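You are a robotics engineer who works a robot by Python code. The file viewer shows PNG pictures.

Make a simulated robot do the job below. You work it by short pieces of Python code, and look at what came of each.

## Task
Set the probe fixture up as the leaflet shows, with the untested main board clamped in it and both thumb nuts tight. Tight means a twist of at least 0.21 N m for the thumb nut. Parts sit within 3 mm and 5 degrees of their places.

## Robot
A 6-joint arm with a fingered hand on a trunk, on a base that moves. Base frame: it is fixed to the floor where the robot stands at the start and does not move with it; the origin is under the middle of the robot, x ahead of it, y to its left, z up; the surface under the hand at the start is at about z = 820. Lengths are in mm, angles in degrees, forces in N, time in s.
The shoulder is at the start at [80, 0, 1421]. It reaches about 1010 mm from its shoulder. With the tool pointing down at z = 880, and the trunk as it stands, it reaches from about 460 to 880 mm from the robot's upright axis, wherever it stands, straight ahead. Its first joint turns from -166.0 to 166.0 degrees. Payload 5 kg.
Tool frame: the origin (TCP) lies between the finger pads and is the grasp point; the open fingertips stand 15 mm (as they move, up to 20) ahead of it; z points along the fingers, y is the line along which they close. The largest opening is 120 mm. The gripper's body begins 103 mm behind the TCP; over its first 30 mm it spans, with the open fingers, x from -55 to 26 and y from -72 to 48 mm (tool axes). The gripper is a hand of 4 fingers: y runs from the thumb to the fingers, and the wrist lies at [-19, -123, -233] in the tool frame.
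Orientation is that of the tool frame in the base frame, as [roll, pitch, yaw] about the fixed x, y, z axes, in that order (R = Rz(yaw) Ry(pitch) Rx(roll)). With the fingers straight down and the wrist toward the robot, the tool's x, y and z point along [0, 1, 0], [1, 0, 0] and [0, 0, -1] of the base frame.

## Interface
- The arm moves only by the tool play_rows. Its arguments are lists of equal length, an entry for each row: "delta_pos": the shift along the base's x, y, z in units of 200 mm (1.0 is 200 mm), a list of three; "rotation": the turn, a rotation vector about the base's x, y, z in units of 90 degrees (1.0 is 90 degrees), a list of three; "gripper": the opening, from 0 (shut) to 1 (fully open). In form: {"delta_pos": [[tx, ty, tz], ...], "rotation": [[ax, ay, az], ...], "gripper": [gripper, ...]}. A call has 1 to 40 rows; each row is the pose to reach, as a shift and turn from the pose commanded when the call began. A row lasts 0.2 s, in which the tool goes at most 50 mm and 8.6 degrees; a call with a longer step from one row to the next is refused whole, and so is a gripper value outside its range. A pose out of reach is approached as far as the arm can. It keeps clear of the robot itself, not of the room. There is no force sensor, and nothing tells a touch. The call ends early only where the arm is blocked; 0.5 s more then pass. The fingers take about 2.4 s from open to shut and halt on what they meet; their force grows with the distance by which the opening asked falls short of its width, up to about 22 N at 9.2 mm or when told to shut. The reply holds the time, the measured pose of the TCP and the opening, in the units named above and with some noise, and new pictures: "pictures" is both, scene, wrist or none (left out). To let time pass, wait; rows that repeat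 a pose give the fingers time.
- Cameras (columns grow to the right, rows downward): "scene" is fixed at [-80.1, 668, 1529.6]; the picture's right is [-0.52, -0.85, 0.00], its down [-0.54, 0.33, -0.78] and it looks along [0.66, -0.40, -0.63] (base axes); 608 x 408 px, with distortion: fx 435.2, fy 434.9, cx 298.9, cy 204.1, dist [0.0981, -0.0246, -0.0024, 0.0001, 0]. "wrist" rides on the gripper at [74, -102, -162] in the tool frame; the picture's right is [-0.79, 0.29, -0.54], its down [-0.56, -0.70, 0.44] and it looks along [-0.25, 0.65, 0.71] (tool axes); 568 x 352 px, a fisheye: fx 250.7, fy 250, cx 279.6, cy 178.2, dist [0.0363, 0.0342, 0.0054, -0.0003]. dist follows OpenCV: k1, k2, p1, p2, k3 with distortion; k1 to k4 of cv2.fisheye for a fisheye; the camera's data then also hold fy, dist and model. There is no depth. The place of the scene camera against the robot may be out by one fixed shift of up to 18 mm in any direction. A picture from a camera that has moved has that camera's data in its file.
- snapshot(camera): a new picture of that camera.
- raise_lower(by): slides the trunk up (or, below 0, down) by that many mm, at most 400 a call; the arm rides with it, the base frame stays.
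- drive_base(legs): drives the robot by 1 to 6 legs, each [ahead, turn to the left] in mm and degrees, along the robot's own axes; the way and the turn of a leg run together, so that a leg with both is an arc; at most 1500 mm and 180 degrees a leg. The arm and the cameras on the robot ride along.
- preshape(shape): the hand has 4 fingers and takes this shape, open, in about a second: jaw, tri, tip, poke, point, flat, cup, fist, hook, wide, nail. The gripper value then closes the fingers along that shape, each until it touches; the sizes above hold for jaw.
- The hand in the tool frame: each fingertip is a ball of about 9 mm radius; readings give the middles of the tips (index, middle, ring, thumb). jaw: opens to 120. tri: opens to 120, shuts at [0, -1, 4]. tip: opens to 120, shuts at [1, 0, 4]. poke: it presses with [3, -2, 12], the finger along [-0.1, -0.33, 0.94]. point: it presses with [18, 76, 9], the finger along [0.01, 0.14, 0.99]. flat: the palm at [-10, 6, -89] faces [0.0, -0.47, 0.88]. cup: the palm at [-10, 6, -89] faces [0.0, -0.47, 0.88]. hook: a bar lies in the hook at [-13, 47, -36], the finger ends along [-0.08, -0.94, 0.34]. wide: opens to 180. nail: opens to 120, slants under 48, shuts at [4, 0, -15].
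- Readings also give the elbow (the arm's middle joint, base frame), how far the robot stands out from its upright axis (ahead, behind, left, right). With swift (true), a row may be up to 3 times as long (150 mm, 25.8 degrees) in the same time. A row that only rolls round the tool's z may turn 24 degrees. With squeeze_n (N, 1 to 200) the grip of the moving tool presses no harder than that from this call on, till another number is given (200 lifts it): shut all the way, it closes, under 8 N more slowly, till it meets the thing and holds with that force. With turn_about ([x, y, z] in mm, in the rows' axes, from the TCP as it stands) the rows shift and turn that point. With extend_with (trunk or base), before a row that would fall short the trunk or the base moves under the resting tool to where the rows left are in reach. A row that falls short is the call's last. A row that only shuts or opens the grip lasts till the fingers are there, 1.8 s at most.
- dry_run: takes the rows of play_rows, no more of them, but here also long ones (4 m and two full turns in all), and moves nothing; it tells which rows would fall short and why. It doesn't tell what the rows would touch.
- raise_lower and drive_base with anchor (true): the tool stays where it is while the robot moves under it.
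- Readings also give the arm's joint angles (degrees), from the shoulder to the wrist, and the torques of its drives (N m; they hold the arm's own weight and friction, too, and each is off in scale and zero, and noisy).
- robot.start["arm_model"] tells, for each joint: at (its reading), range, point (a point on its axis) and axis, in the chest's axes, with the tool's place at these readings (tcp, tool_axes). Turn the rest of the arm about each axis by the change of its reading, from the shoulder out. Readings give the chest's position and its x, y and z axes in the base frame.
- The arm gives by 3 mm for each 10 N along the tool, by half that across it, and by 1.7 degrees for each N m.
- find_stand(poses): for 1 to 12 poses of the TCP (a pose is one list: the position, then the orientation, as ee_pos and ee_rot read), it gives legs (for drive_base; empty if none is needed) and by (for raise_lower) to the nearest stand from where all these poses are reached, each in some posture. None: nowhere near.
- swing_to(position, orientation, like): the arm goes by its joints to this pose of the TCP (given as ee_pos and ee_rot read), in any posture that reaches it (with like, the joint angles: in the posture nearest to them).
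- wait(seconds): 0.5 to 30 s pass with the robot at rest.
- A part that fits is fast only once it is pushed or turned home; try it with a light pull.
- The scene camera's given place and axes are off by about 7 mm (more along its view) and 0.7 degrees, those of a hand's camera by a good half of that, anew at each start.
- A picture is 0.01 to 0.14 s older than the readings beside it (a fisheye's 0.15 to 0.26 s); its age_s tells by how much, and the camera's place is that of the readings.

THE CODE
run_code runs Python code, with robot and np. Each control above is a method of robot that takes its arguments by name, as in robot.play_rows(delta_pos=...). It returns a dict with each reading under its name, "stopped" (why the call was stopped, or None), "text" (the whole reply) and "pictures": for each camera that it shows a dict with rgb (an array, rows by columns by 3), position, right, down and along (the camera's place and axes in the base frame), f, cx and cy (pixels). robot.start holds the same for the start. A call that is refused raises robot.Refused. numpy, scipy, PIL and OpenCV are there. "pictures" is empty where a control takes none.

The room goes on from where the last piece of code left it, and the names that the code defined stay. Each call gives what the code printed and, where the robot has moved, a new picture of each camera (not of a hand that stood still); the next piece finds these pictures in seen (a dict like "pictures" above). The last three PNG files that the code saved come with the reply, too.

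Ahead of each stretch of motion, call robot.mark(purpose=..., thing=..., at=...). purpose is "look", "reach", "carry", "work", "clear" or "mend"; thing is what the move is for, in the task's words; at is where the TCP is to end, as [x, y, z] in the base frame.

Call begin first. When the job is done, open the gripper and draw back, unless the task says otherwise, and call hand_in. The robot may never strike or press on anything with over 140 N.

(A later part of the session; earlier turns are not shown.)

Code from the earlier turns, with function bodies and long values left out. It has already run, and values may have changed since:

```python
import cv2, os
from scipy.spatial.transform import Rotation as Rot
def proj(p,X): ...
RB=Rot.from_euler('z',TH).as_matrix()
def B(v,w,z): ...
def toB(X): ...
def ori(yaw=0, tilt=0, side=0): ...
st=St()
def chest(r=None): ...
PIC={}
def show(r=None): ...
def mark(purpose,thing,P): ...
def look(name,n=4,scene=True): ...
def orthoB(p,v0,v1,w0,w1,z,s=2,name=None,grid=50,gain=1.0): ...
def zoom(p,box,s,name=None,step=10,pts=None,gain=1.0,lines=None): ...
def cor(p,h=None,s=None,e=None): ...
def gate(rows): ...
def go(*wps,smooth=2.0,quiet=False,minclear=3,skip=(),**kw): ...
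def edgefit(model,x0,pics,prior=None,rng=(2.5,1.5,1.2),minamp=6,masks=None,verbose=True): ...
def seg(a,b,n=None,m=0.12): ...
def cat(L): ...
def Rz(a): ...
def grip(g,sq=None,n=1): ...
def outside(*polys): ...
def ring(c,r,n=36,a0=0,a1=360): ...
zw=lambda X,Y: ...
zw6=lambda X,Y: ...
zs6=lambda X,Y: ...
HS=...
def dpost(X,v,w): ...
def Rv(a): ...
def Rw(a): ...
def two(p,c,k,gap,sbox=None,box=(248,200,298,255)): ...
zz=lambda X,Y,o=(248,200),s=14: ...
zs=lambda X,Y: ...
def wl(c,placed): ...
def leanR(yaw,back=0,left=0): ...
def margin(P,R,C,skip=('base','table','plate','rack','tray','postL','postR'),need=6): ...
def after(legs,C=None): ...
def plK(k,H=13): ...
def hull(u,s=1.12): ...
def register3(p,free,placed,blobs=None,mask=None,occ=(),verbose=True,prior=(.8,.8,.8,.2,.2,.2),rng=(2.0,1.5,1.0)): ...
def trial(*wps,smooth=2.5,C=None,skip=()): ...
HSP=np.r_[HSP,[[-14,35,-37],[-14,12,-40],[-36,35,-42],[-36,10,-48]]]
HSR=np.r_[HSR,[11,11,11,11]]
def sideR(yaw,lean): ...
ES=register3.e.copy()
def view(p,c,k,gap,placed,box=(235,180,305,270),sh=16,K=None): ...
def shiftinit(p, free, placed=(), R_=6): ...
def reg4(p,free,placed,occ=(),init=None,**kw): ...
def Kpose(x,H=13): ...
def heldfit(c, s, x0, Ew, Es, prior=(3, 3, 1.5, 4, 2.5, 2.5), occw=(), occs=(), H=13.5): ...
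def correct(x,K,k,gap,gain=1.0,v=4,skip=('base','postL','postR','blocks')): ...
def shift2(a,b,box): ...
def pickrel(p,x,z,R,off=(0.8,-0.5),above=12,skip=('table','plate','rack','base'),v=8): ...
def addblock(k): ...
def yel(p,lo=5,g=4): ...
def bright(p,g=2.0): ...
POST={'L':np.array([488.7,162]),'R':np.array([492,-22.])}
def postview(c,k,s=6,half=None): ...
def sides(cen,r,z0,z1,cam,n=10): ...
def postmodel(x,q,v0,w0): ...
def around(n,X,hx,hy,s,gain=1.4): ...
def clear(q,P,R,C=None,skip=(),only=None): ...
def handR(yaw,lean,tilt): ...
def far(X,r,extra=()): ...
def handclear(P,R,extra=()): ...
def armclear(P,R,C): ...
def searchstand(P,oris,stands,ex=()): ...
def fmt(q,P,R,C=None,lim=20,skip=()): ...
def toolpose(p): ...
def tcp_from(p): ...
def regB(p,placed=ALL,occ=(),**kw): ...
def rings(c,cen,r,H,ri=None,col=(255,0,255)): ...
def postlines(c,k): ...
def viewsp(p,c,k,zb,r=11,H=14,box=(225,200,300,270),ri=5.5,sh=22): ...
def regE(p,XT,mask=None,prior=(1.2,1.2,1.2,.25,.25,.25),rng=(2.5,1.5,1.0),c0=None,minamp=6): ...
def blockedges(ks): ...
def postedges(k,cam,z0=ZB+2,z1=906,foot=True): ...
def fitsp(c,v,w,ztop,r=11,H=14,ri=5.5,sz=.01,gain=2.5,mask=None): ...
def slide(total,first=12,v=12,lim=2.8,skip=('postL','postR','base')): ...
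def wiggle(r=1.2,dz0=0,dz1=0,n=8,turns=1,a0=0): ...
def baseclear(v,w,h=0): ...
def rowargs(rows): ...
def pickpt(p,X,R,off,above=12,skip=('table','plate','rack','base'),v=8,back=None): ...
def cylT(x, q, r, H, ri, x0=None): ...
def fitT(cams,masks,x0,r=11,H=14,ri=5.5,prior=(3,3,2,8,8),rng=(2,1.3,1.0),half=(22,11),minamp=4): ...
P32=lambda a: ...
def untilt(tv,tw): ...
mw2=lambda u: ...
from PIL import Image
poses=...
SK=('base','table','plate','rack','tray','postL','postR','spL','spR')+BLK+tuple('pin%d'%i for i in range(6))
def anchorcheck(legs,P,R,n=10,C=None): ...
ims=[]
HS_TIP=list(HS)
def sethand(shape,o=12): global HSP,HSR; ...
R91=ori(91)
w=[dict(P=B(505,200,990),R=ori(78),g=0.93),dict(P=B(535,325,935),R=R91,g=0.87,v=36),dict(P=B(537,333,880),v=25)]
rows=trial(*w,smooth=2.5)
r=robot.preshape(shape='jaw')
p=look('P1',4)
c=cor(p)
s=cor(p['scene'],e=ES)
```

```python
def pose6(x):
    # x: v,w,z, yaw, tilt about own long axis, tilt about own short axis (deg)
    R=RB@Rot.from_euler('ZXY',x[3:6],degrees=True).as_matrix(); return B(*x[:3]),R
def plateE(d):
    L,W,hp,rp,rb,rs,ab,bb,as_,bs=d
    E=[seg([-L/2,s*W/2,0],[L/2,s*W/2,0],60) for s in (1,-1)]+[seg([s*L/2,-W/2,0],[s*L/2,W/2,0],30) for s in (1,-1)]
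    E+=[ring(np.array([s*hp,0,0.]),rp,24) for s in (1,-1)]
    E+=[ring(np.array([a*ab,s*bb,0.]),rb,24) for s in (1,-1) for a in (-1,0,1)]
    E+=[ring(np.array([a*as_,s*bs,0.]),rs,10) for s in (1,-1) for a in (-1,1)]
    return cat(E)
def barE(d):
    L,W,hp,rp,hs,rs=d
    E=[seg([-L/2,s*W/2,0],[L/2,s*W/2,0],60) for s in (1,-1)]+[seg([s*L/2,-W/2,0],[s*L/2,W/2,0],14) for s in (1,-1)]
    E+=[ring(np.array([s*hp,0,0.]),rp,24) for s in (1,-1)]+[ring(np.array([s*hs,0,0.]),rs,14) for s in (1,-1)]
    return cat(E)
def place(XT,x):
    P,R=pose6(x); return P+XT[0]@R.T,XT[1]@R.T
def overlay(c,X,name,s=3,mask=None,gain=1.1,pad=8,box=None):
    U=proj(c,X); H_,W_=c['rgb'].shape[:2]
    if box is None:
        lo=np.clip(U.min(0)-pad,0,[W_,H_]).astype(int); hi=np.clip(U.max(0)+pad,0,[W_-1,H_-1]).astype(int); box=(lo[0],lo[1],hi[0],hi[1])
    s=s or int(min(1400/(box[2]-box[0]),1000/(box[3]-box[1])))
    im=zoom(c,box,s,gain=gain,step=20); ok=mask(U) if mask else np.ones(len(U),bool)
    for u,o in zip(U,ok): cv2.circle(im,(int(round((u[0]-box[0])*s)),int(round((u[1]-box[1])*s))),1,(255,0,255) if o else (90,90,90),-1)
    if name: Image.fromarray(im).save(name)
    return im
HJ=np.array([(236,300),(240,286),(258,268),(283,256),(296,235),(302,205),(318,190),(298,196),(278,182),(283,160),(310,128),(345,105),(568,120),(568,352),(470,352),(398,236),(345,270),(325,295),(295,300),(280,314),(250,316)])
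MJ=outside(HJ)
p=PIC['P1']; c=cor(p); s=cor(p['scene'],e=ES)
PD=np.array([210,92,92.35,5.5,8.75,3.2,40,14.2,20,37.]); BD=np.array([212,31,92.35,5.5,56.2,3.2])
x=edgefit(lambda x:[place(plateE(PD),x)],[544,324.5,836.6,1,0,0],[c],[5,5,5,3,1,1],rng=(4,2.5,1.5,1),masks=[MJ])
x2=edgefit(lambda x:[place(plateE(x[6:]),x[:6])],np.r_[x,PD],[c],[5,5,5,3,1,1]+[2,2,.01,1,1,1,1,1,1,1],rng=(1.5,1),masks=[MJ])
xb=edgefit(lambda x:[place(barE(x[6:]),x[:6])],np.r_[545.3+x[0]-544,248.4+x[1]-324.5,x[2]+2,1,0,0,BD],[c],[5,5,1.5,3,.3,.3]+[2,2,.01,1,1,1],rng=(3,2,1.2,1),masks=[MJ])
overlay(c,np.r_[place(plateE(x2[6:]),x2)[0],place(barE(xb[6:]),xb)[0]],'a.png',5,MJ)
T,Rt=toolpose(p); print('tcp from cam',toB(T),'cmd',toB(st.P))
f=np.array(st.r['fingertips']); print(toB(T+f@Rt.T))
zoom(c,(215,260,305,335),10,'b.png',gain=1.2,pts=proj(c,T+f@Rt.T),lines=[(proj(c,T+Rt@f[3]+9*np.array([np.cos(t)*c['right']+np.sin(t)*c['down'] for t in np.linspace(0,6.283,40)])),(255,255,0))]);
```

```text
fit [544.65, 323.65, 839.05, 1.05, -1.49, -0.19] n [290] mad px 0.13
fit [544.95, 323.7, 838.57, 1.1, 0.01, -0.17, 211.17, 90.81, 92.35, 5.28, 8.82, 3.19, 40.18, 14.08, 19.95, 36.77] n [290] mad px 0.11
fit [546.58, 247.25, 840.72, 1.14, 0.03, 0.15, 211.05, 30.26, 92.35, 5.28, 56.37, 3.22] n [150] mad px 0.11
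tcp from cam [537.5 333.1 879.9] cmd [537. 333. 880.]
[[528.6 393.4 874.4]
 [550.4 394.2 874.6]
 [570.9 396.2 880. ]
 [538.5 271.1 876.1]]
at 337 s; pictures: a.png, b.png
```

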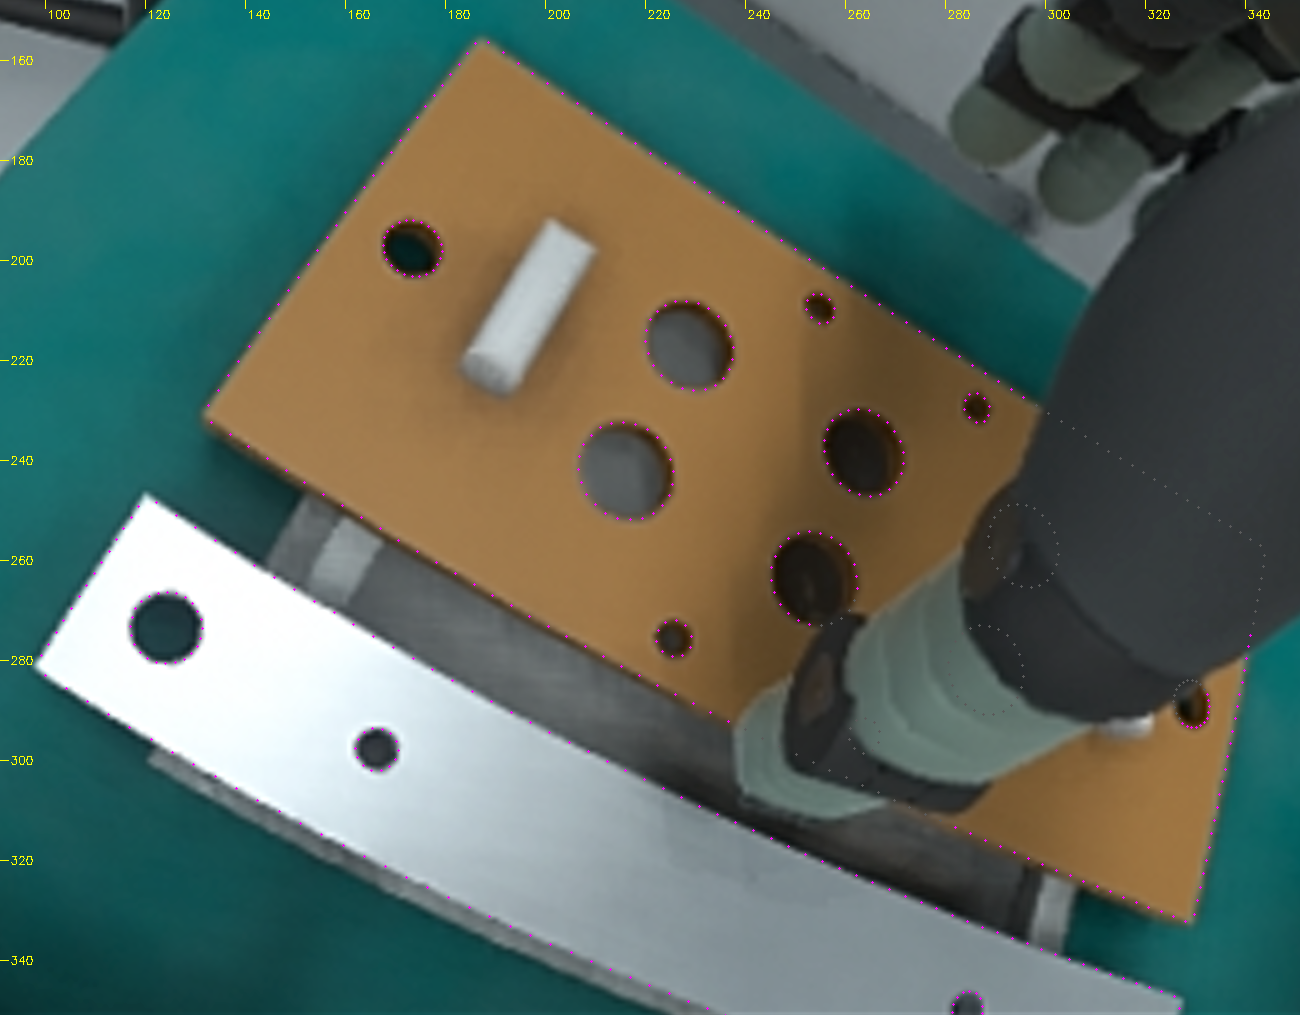

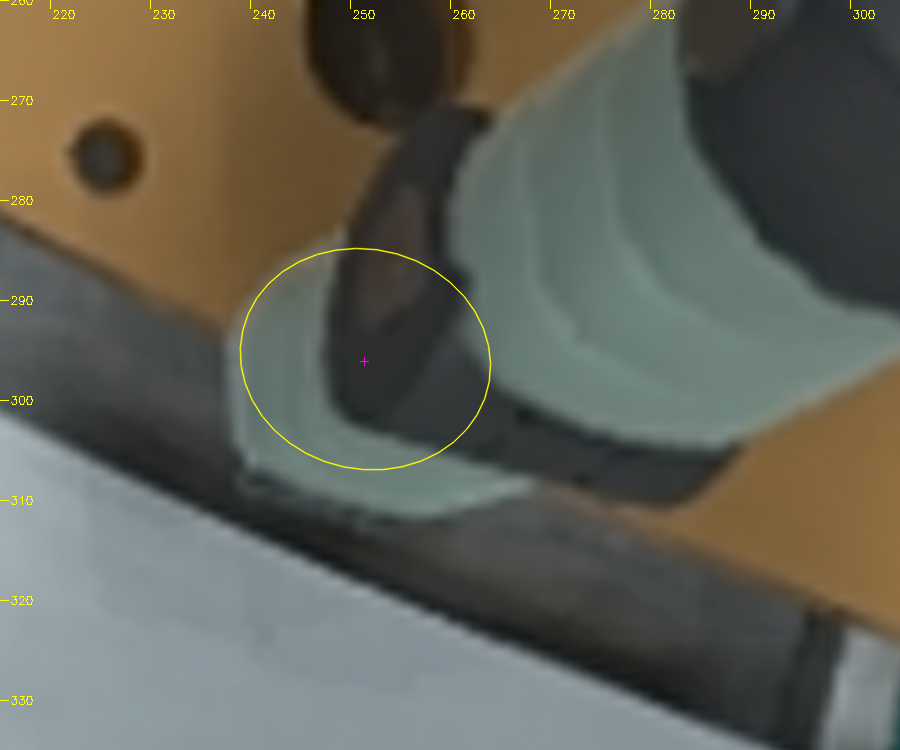

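```python
PD=np.array([211.1,90.9,92.35,5.28,8.82,3.19,40.15,14.08,19.95,36.77]); BD=np.array([211.05,30.26,92.35,5.28,56.37,3.22])
SKP=('plate','table')
go(dict(P=B(540,334.5,858),v=18),dict(P=B(540,334.5,848.4),v=6),dict(P=B(540,346,847.8),v=5),smooth=1.2,skip=SKP,quiet=True); show(); print(st.r['fingertips'],st.r['joint torques'])
p=look('P2',3); c=cor(p)
x=edgefit(lambda x:[place(plateE(PD),x)],[545,333,838.6,1,0,0],[c],[5,8,2,3,.5,.5],rng=(6,4,2.5,1.5,1),masks=[MJ])
xb=edgefit(lambda x:[place(barE(BD),x)],[546.6,247.3,840.7,1.1,0,0],[c],[5,5,1.5,3,.3,.3],rng=(3,2,1.2,1),masks=[MJ])
overlay(c,np.r_[place(plateE(PD),x)[0],place(barE(BD),xb)[0]],'a.png',4,MJ)
T,Rt=toolpose(p); f=np.array(st.r['fingertips']); print(toB(T),toB(T+f@Rt.T))
zoom(cor(p['scene'],e=ES),(160,230,330,385),6,'b.png',gain=1.2);
```

```text
t 339.1 bench [539.3 345.9 848.1] err [-0.7 -0.1  0.3] [-0.1 -0.1 -0.1] w 102.7 q [43.5, 23.3, 0.0, 56.2, 37.6, -76.2, -89.3] stopped None
[[7.9, 60.5, 5.4], [-13.9, 60.9, 5.3], [-34.5, 62.6, -0.1], [0.1, -63.0, 3.5]] [1.54, 20.72, 0.66, 7.82, 1.49, 0.08, -0.11]
fit [546.17, 331.57, 839.05, 0.26, 0.02, -0.06] n [289] mad px 0.12
fit [547.53, 246.9, 840.95, 1.02, 0.04, 0.15] n [120] mad px 0.12
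[540.9 344.7 848.6] [[532.1 405.  843. ]
 [553.9 405.8 843.2]
 [574.4 407.8 848.6]
 [541.8 281.7 845.2]]
at 339 s; pictures: scene, wrist, a.png, b.png
```

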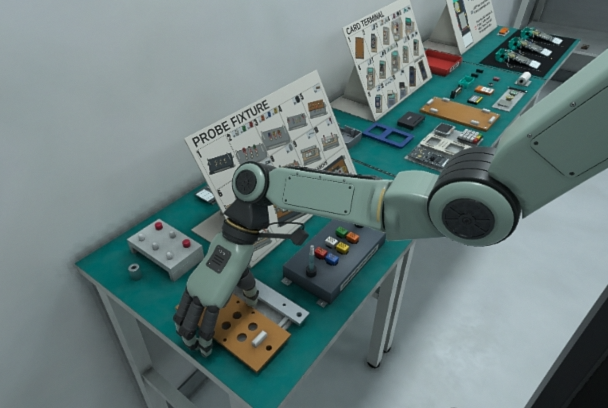

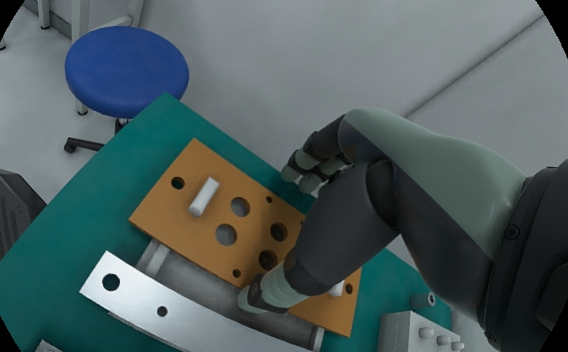

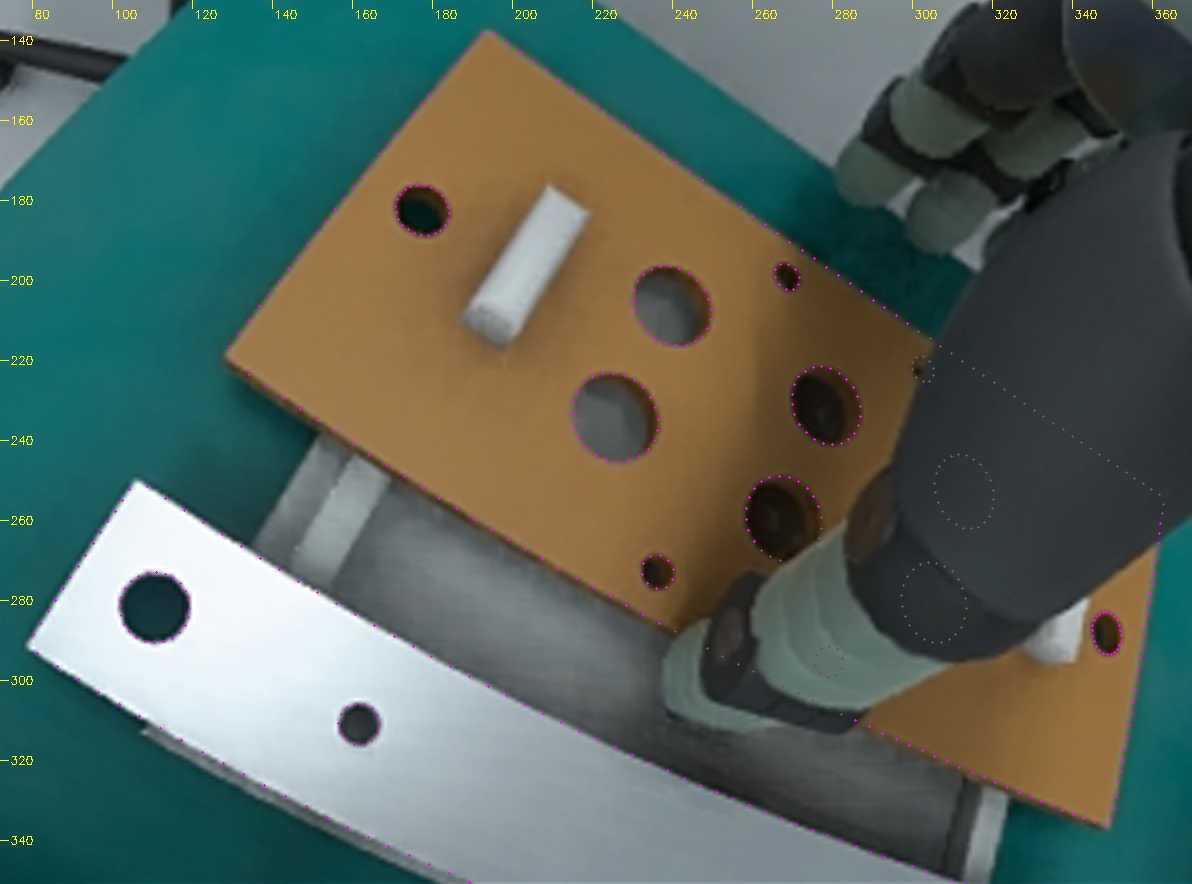

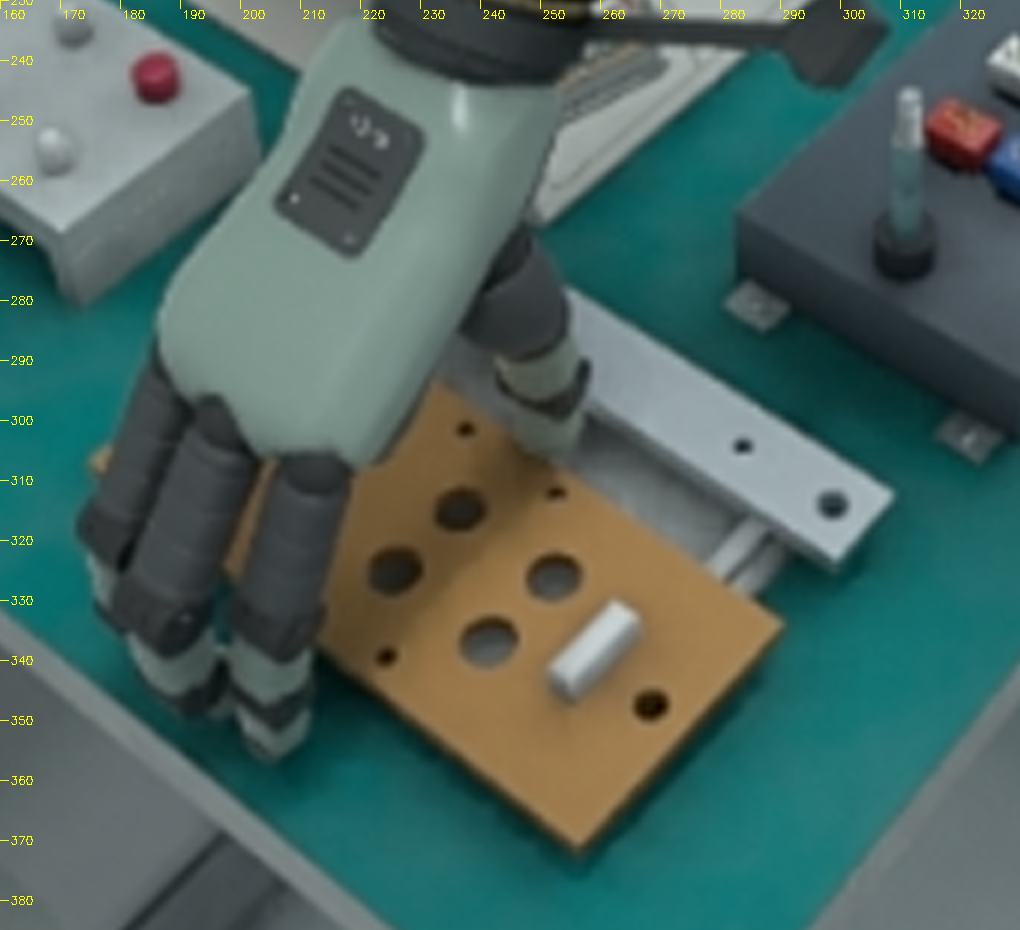

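```python
Rp=sideR(90.4,-4)
go(dict(P=B(540,339.8,846.5),v=5),dict(P=B(540,334.5,839.9),R=Rp,g=0.79,v=4,w=2.5),smooth=1.2,skip=SKP,quiet=True); show(); print(st.r['fingertips'],st.r['joint torques'])
p=look('P3',3); c=cor(p)
x=edgefit(lambda x:[place(plateE(PD),x)],[545.5,331.6,839,0.3,0,0],[c],[5,8,2,3,.5,.5],rng=(4,2.5,1.5,1),masks=[MJ])
xb=edgefit(lambda x:[place(barE(BD),x)],[546.6,247.3,840.7,1.1,0,0],[c],[5,5,1.5,3,.3,.3],rng=(3,2,1.2,1),masks=[MJ])
overlay(c,np.r_[place(plateE(PD),x)[0],place(barE(BD),xb)[0]],'a.png',4,MJ)
T,Rt=toolpose(p); f=np.array(st.r['fingertips']); print(toB(T),toB(T+f@Rt.T))
zoom(cor(p['scene'],e=ES),(160,260,310,385),7,'b.png',gain=1.2);
```

```text
t 340.5 bench [540.9 335.4 839.8] err [ 0.9  0.9 -0.1] [-0.1 -0.   0.1] w 95.1 q [44.9, 26.9, 0.0, 48.6, 38.2, -76.8, -90.0] stopped None
[[7.7, 56.2, 5.7], [-14.0, 56.9, 4.6], [-35.0, 57.5, 0.2], [-0.8, -57.6, 4.1]] [0.75, 22.06, 0.83, 7.93, 1.11, -0.3, -0.04]
fit [545.1, 332.21, 839.54, 0.28, -0.1, -0.07] n [287] mad px 0.12
fit [546.63, 246.41, 841.66, 1.11, 0.03, 0.29] n [135] mad px 0.12
[540.7 333.6 841. ] [[532.2 389.7 835.7]
 [553.9 390.6 835.3]
 [575.1 391.4 838.3]
 [541.6 276.  836.9]]
at 341 s; pictures: scene, wrist, a.png, b.png
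```

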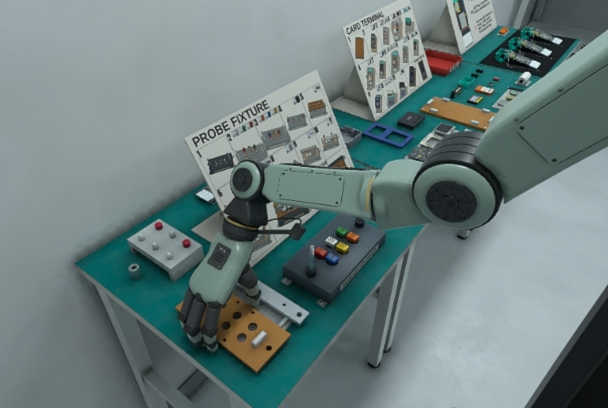

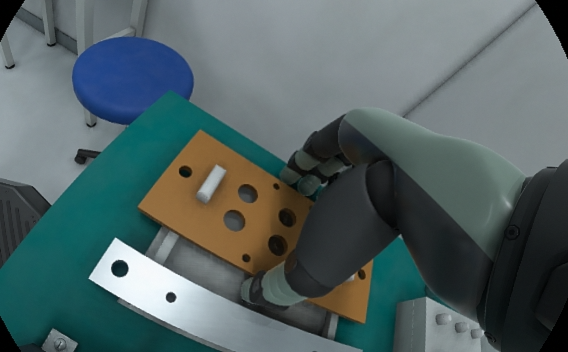

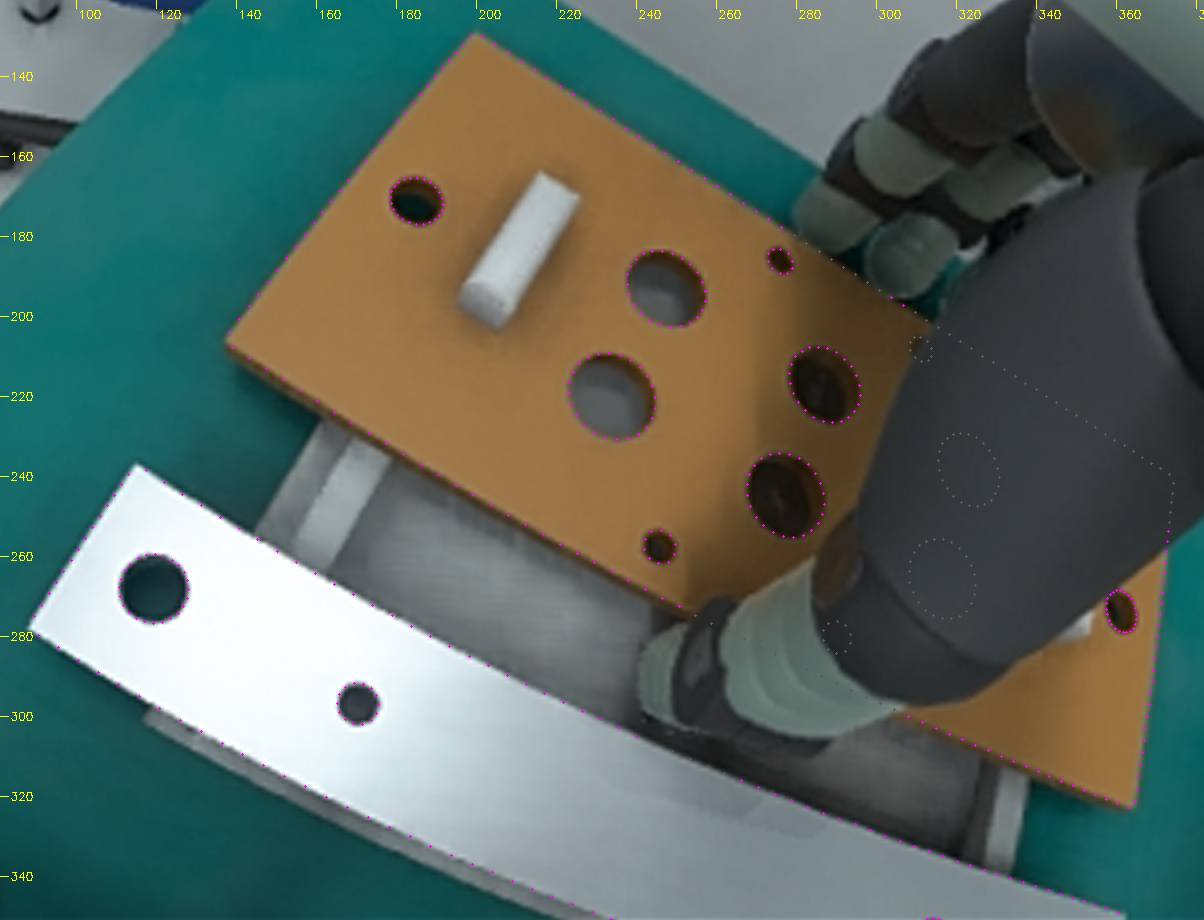

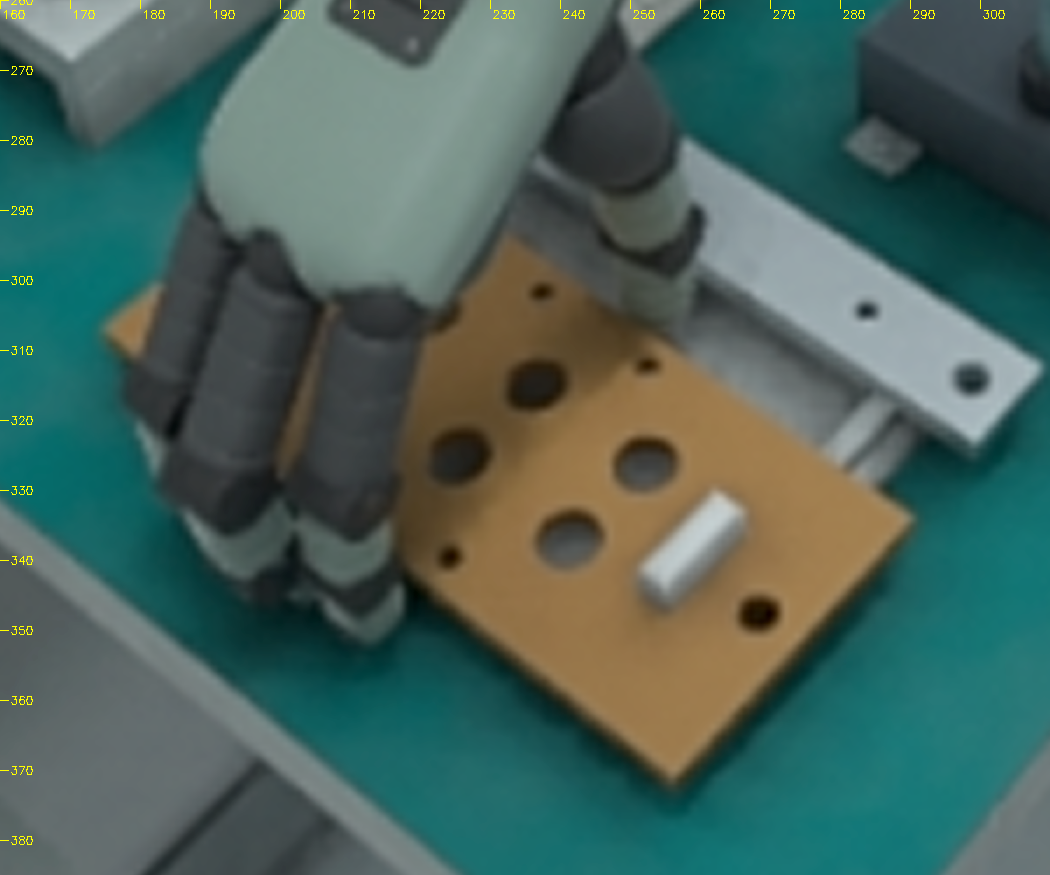

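```python
grip(0.0,16); print(st.r['fingertips'])
mark('carry','brown plate',B(490.7,73,876))
go(dict(P=st.P+[0,0,22],v=9),smooth=1.5,skip=SKP,quiet=True); show(); print(st.r['fingertips'],st.r['joint torques'])
p=look('P4',3); c=cor(p)
x=edgefit(lambda x:[place(plateE(PD),x)],[545.1,333,861.5,0.3,0,0],[c],[5,8,5,3,3,3],rng=(5,3,2,1.5,1),masks=[MJ])
overlay(c,place(plateE(PD),x)[0],'a.png',4,MJ)
T,Rt=toolpose(p); f=np.array(st.r['fingertips']); print(toB(T),toB(T+f@Rt.T))
zoom(cor(p['scene'],e=ES),(160,250,310,385),7,'b.png',gain=1.2);
```

```text
t 341.7 bench [539.1 334.1 840.5] err [-0.9 -0.4  0.6] [-0.3 -0.1  0. ] w 85.5 q [44.9, 26.8, 0.0, 48.7, 38.1, -76.8, -90.1] stopped None
[[8.3, 50.7, 5.2], [-13.9, 51.4, 5.0], [-35.5, 50.0, 0.8], [1.5, -53.1, 3.9]]
t 343.0 bench [538.7 334.8 860.9] err [-1.3  0.3 -1. ] [-0.3 -0.1  0. ] w 85.5 q [44.9, 25.3, 0.0, 55.0, 37.6, -80.5, -87.1] stopped None
[[8.3, 50.7, 5.2], [-13.9, 51.4, 5.0], [-35.5, 50.0, 0.8], [1.5, -53.1, 3.9]] [1.15, 23.61, 0.9, 8.12, 1.51, -0.15, -0.08]
fit [545.05, 332.7, 859.47, -0.91, -0.01, 0.0] n [286] mad px 0.12
[540.6 334.3 860.7] [[531.7 385.  855.9]
 [553.8 385.8 854.6]
 [575.7 384.5 857.4]
 [539.1 281.2 857.2]]
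at 343 s; pictures: scene, wrist, a.png, b.png
```

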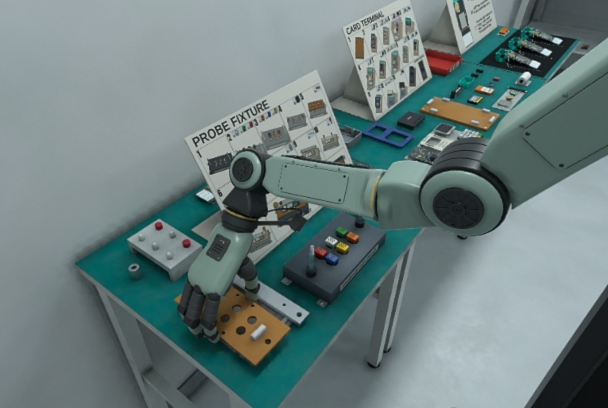

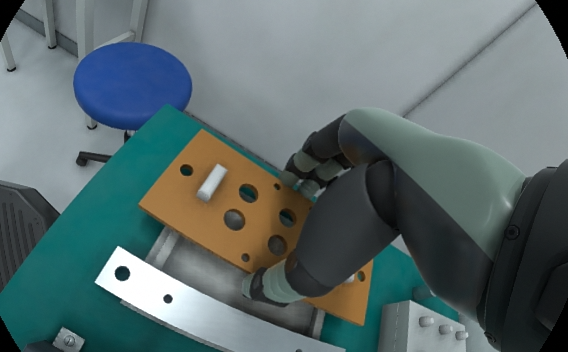

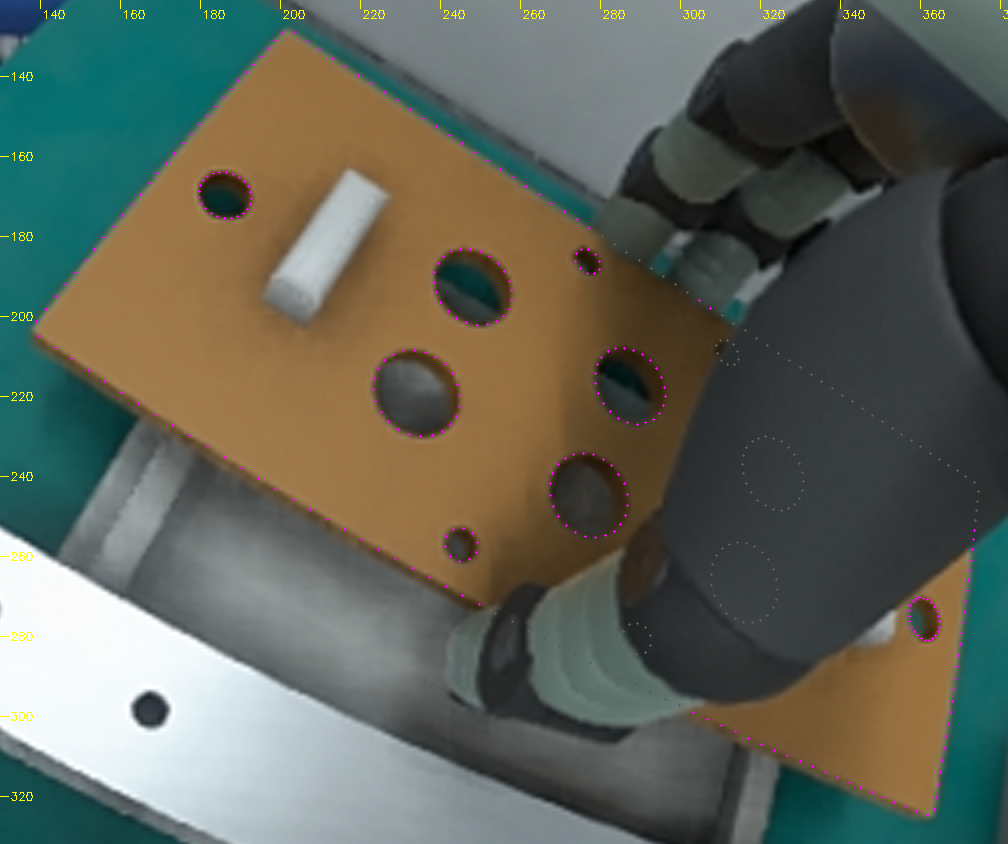

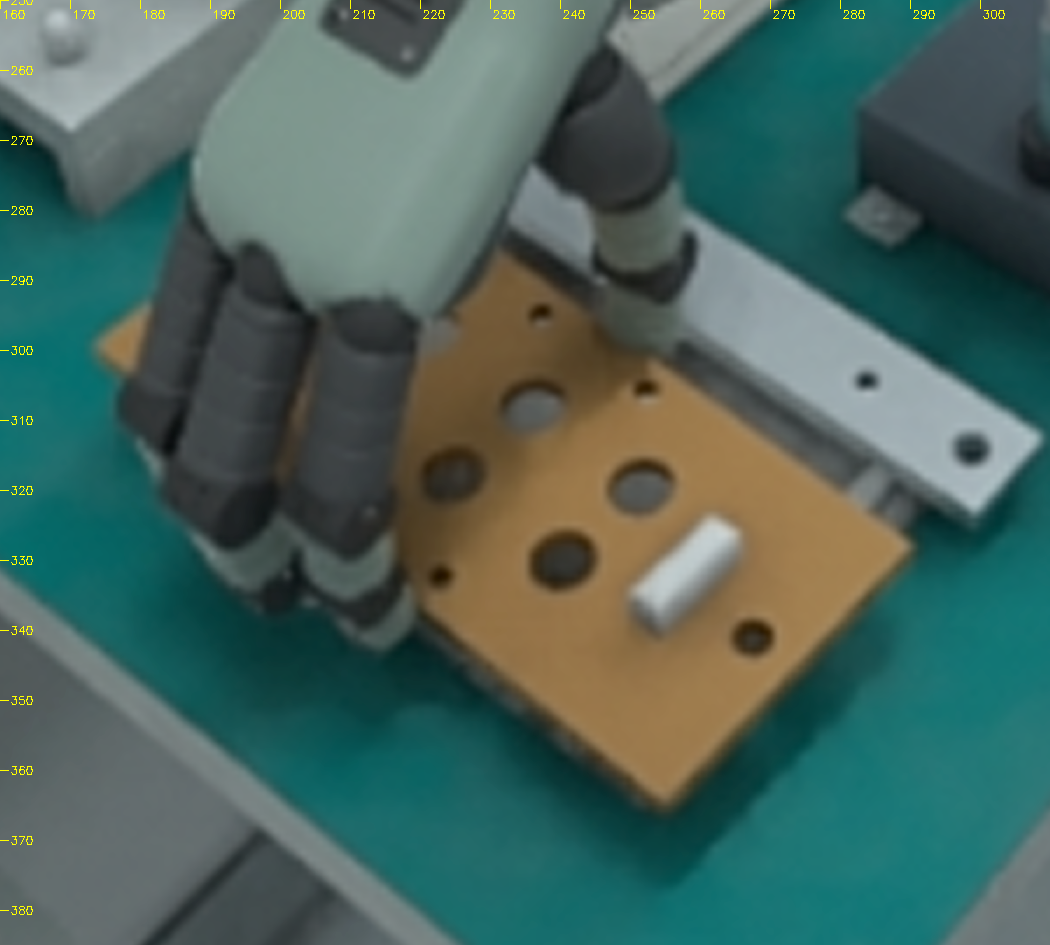

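```python
def heldrel(x):
    P,R=pose6(x); return st.R.T@(P-st.P),st.R.T@R
def toolfor(x,rel):
    P,R=pose6(x); Rt=R@rel[1].T; return P-Rt@rel[0],Rt
sethand('jaw',88)
REL=heldrel(x)
PC=(POST['L']+POST['R'])/2; PY=np.degrees(np.arctan2(*(POST['R']-POST['L'])[::-1])); print(PC,PY)
Ph,Rh=toolfor([PC[0],PC[1],945,PY,0,0],REL)
w=[dict(P=B(538,325,915),v=25),dict(P=B(525,265,962),R=sideR(72,-4),v=34,w=6.5),dict(P=Ph+B(4,25,20),R=Rz(5)@Rh,v=34,w=6.5),dict(P=Ph,R=Rh,v=14,w=3)]
rows=trial(*w,smooth=2.5,skip=SKP)
go(*w,smooth=2.5,skip=SKP,quiet=True); show(); print(st.r['fingertips'],st.r['joint torques'])
p=look('P5',5); c=cor(p)
x=edgefit(lambda x:[place(plateE(PD),x)],[PC[0],PC[1],945,PY,0,0],[c],[5,5,5,3,3,3],rng=(4,3,2,1.5,1),masks=[MJ])
overlay(c,place(plateE(PD),x)[0],'a.png',4,MJ,pad=40)
zoom(cor(p['scene'],e=ES),(260,150,410,305),7,'b.png',gain=1.2);
```

```text
[490.7  69.8] -88.89482591649194
rows 20 ik err 0 joint margin 23.1 max dq 7.3 q end [ 70.2  -5.    0.  109.5  15.5 -70.5 -18.6] 
  near: {'postL': (17.6, 19, 9)}
  q2 min -5.0 q6 min -91.9 q4 min 56.2
t 347.5 bench [492.9  75.8 947.6] err [0.7 0.8 0.2] [-0.1  0.   0.2] w 83.6 q [70.3, -5.0, 0.0, 109.4, 15.6, -70.6, -18.9] stopped None
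[[8.3, 50.7, 5.2], [-13.9, 51.4, 5.0], [-35.5, 50.0, 0.8], [-0.5, -53.3, 4.1]] [0.56, 11.04, 0.43, 9.86, 0.5, 1.61, -0.07]
fit [490.47, 69.28, 945.04, -88.4, -0.31, 0.56] n [282] mad px 0.12
at 347 s; pictures: scene, wrist, a.png, b.png
```

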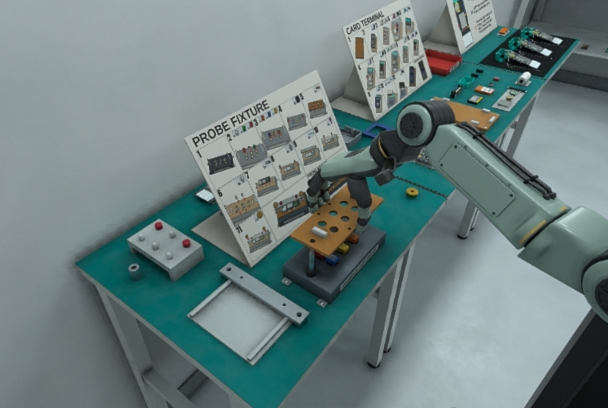

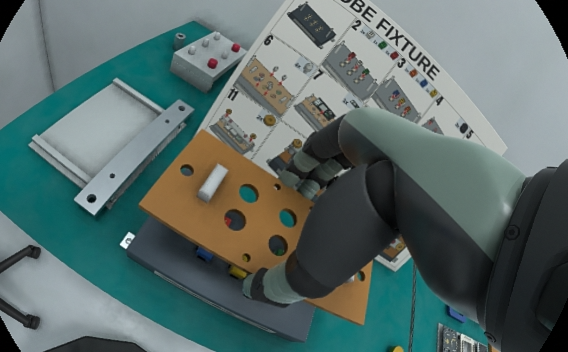

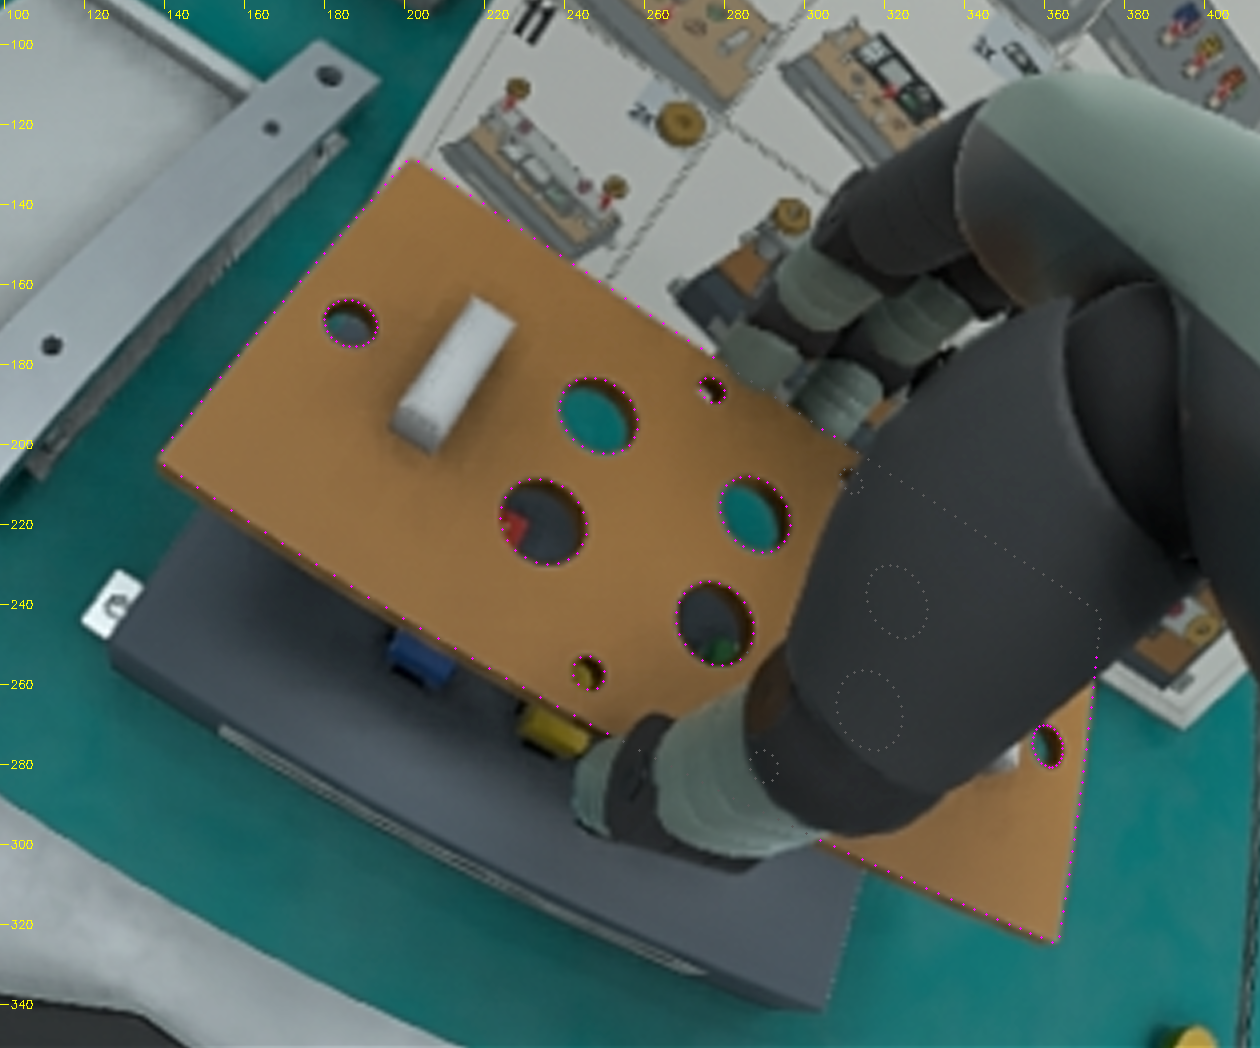

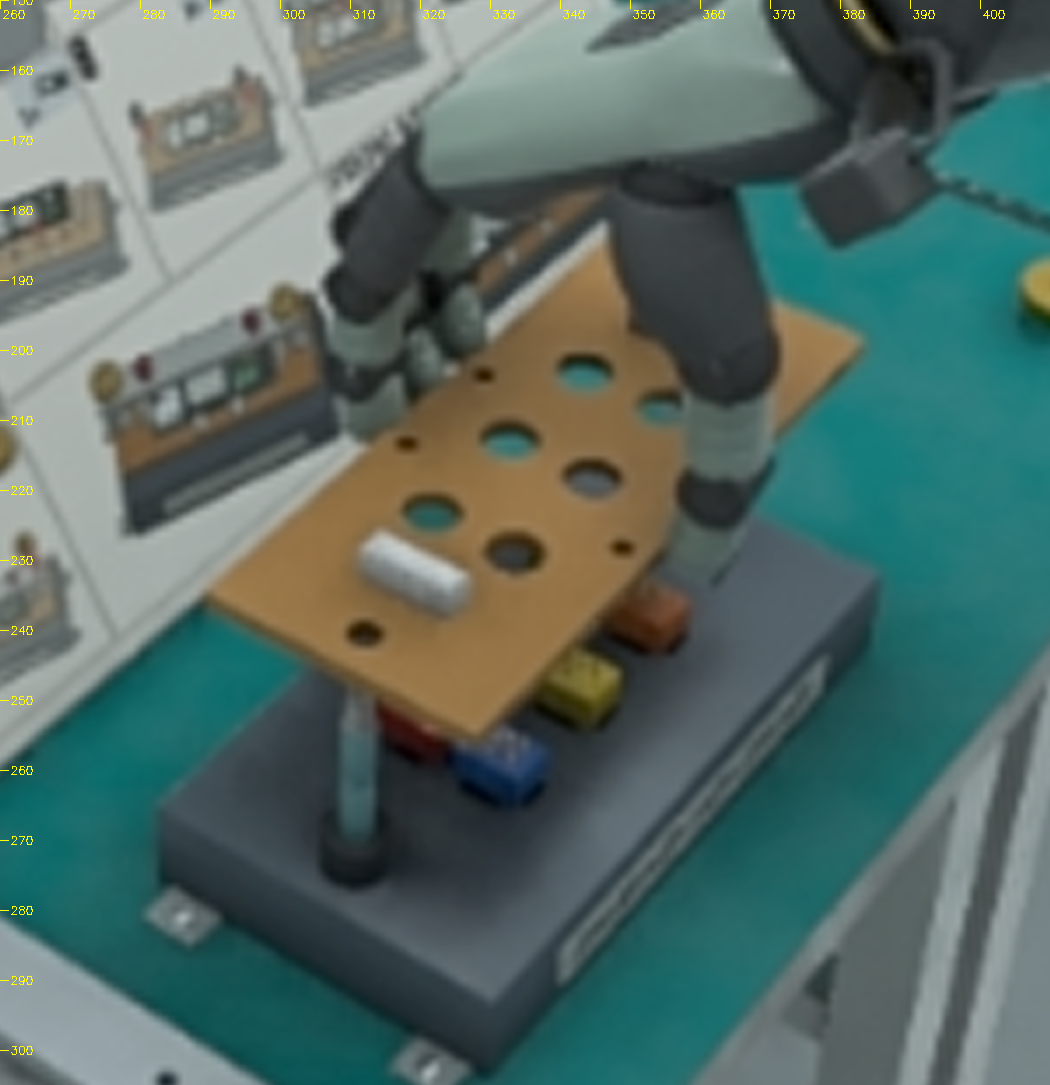

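```python
from scipy.ndimage import map_coordinates
from scipy.optimize import least_squares
def FX(a,b,z):
    # fixture frame: a along depth (back +), b to the left, from the middle between the posts
    t=np.radians(PY+90); return B(PC[0]+a*np.cos(t)-b*np.sin(t),PC[1]+a*np.sin(t)+b*np.cos(t),z)
def visible(X,cam,occ):
    # occ: list of (centre a,b,z, half sizes) boxes in the fixture frame
    O=FX(0,0,0); A=np.array([FX(1,0,0)-O,FX(0,1,0)-O,[0,0,1]]); x=(X-O)@A.T; c_=A@(cam-O); d=c_-x; ok=np.ones(len(X),bool)
    for cen,h in occ:
        lo=(np.array(cen)-h-x)/np.where(np.abs(d)<1e-9,1e-9,d); hi=(np.array(cen)+h-x)/np.where(np.abs(d)<1e-9,1e-9,d)
        t0=np.minimum(lo,hi).max(1); t1=np.maximum(lo,hi).min(1); ok&=~((t0<t1)&(t1>0.004)&(t0<1))
    return ok
def baseE(d,cam=None):
    f,bk,l,r,zt,l0,l1,z0,z1=d
    E=[seg(FX(f,l,zt),FX(f,r,zt),60),seg(FX(bk,l,zt),FX(bk,r,zt),60),seg(FX(f,l,zt),FX(bk,l,zt),35),seg(FX(f,r,zt),FX(bk,r,zt),35)]
    E+=[seg(FX(a,b,zt),FX(a,b,824),8) for a in (f,bk) for b in (l,r)]
    E+=[seg(FX(f-.2,l0,z),FX(f-.2,l1,z),30) for z in (z0,z1)]+[seg(FX(f-.2,b,z0),FX(f-.2,b,z1),4) for b in (l0,l1)]
    return cat(E)
BASD=np.array([-60,60,110,-110,853,75,-75,829,843.])
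ims=[]
for k in ['P0','K19']:
    c=regB(PIC[k]); ims.append(overlay(c,baseE(BASD)[0],None,5,box=(160,120,285,315),gain=1.5))
Image.fromarray(np.hstack(ims)).save('a.png')
s=cor(PIC['P0']['scene'],e=ES); overlay(s,baseE(BASD)[0],'b.png',9,gain=1.5,box=(275,190,395,310));
```

```text
fit [1.64, 0.64, -2.29, -0.26, 0.07, -0.1] n [237] mad px 0.13
fit [-0.0, -1.0, -5.16, 0.27, 0.18, 0.16] n [235] mad px 0.13
at 347 s; pictures: a.png, b.png
```

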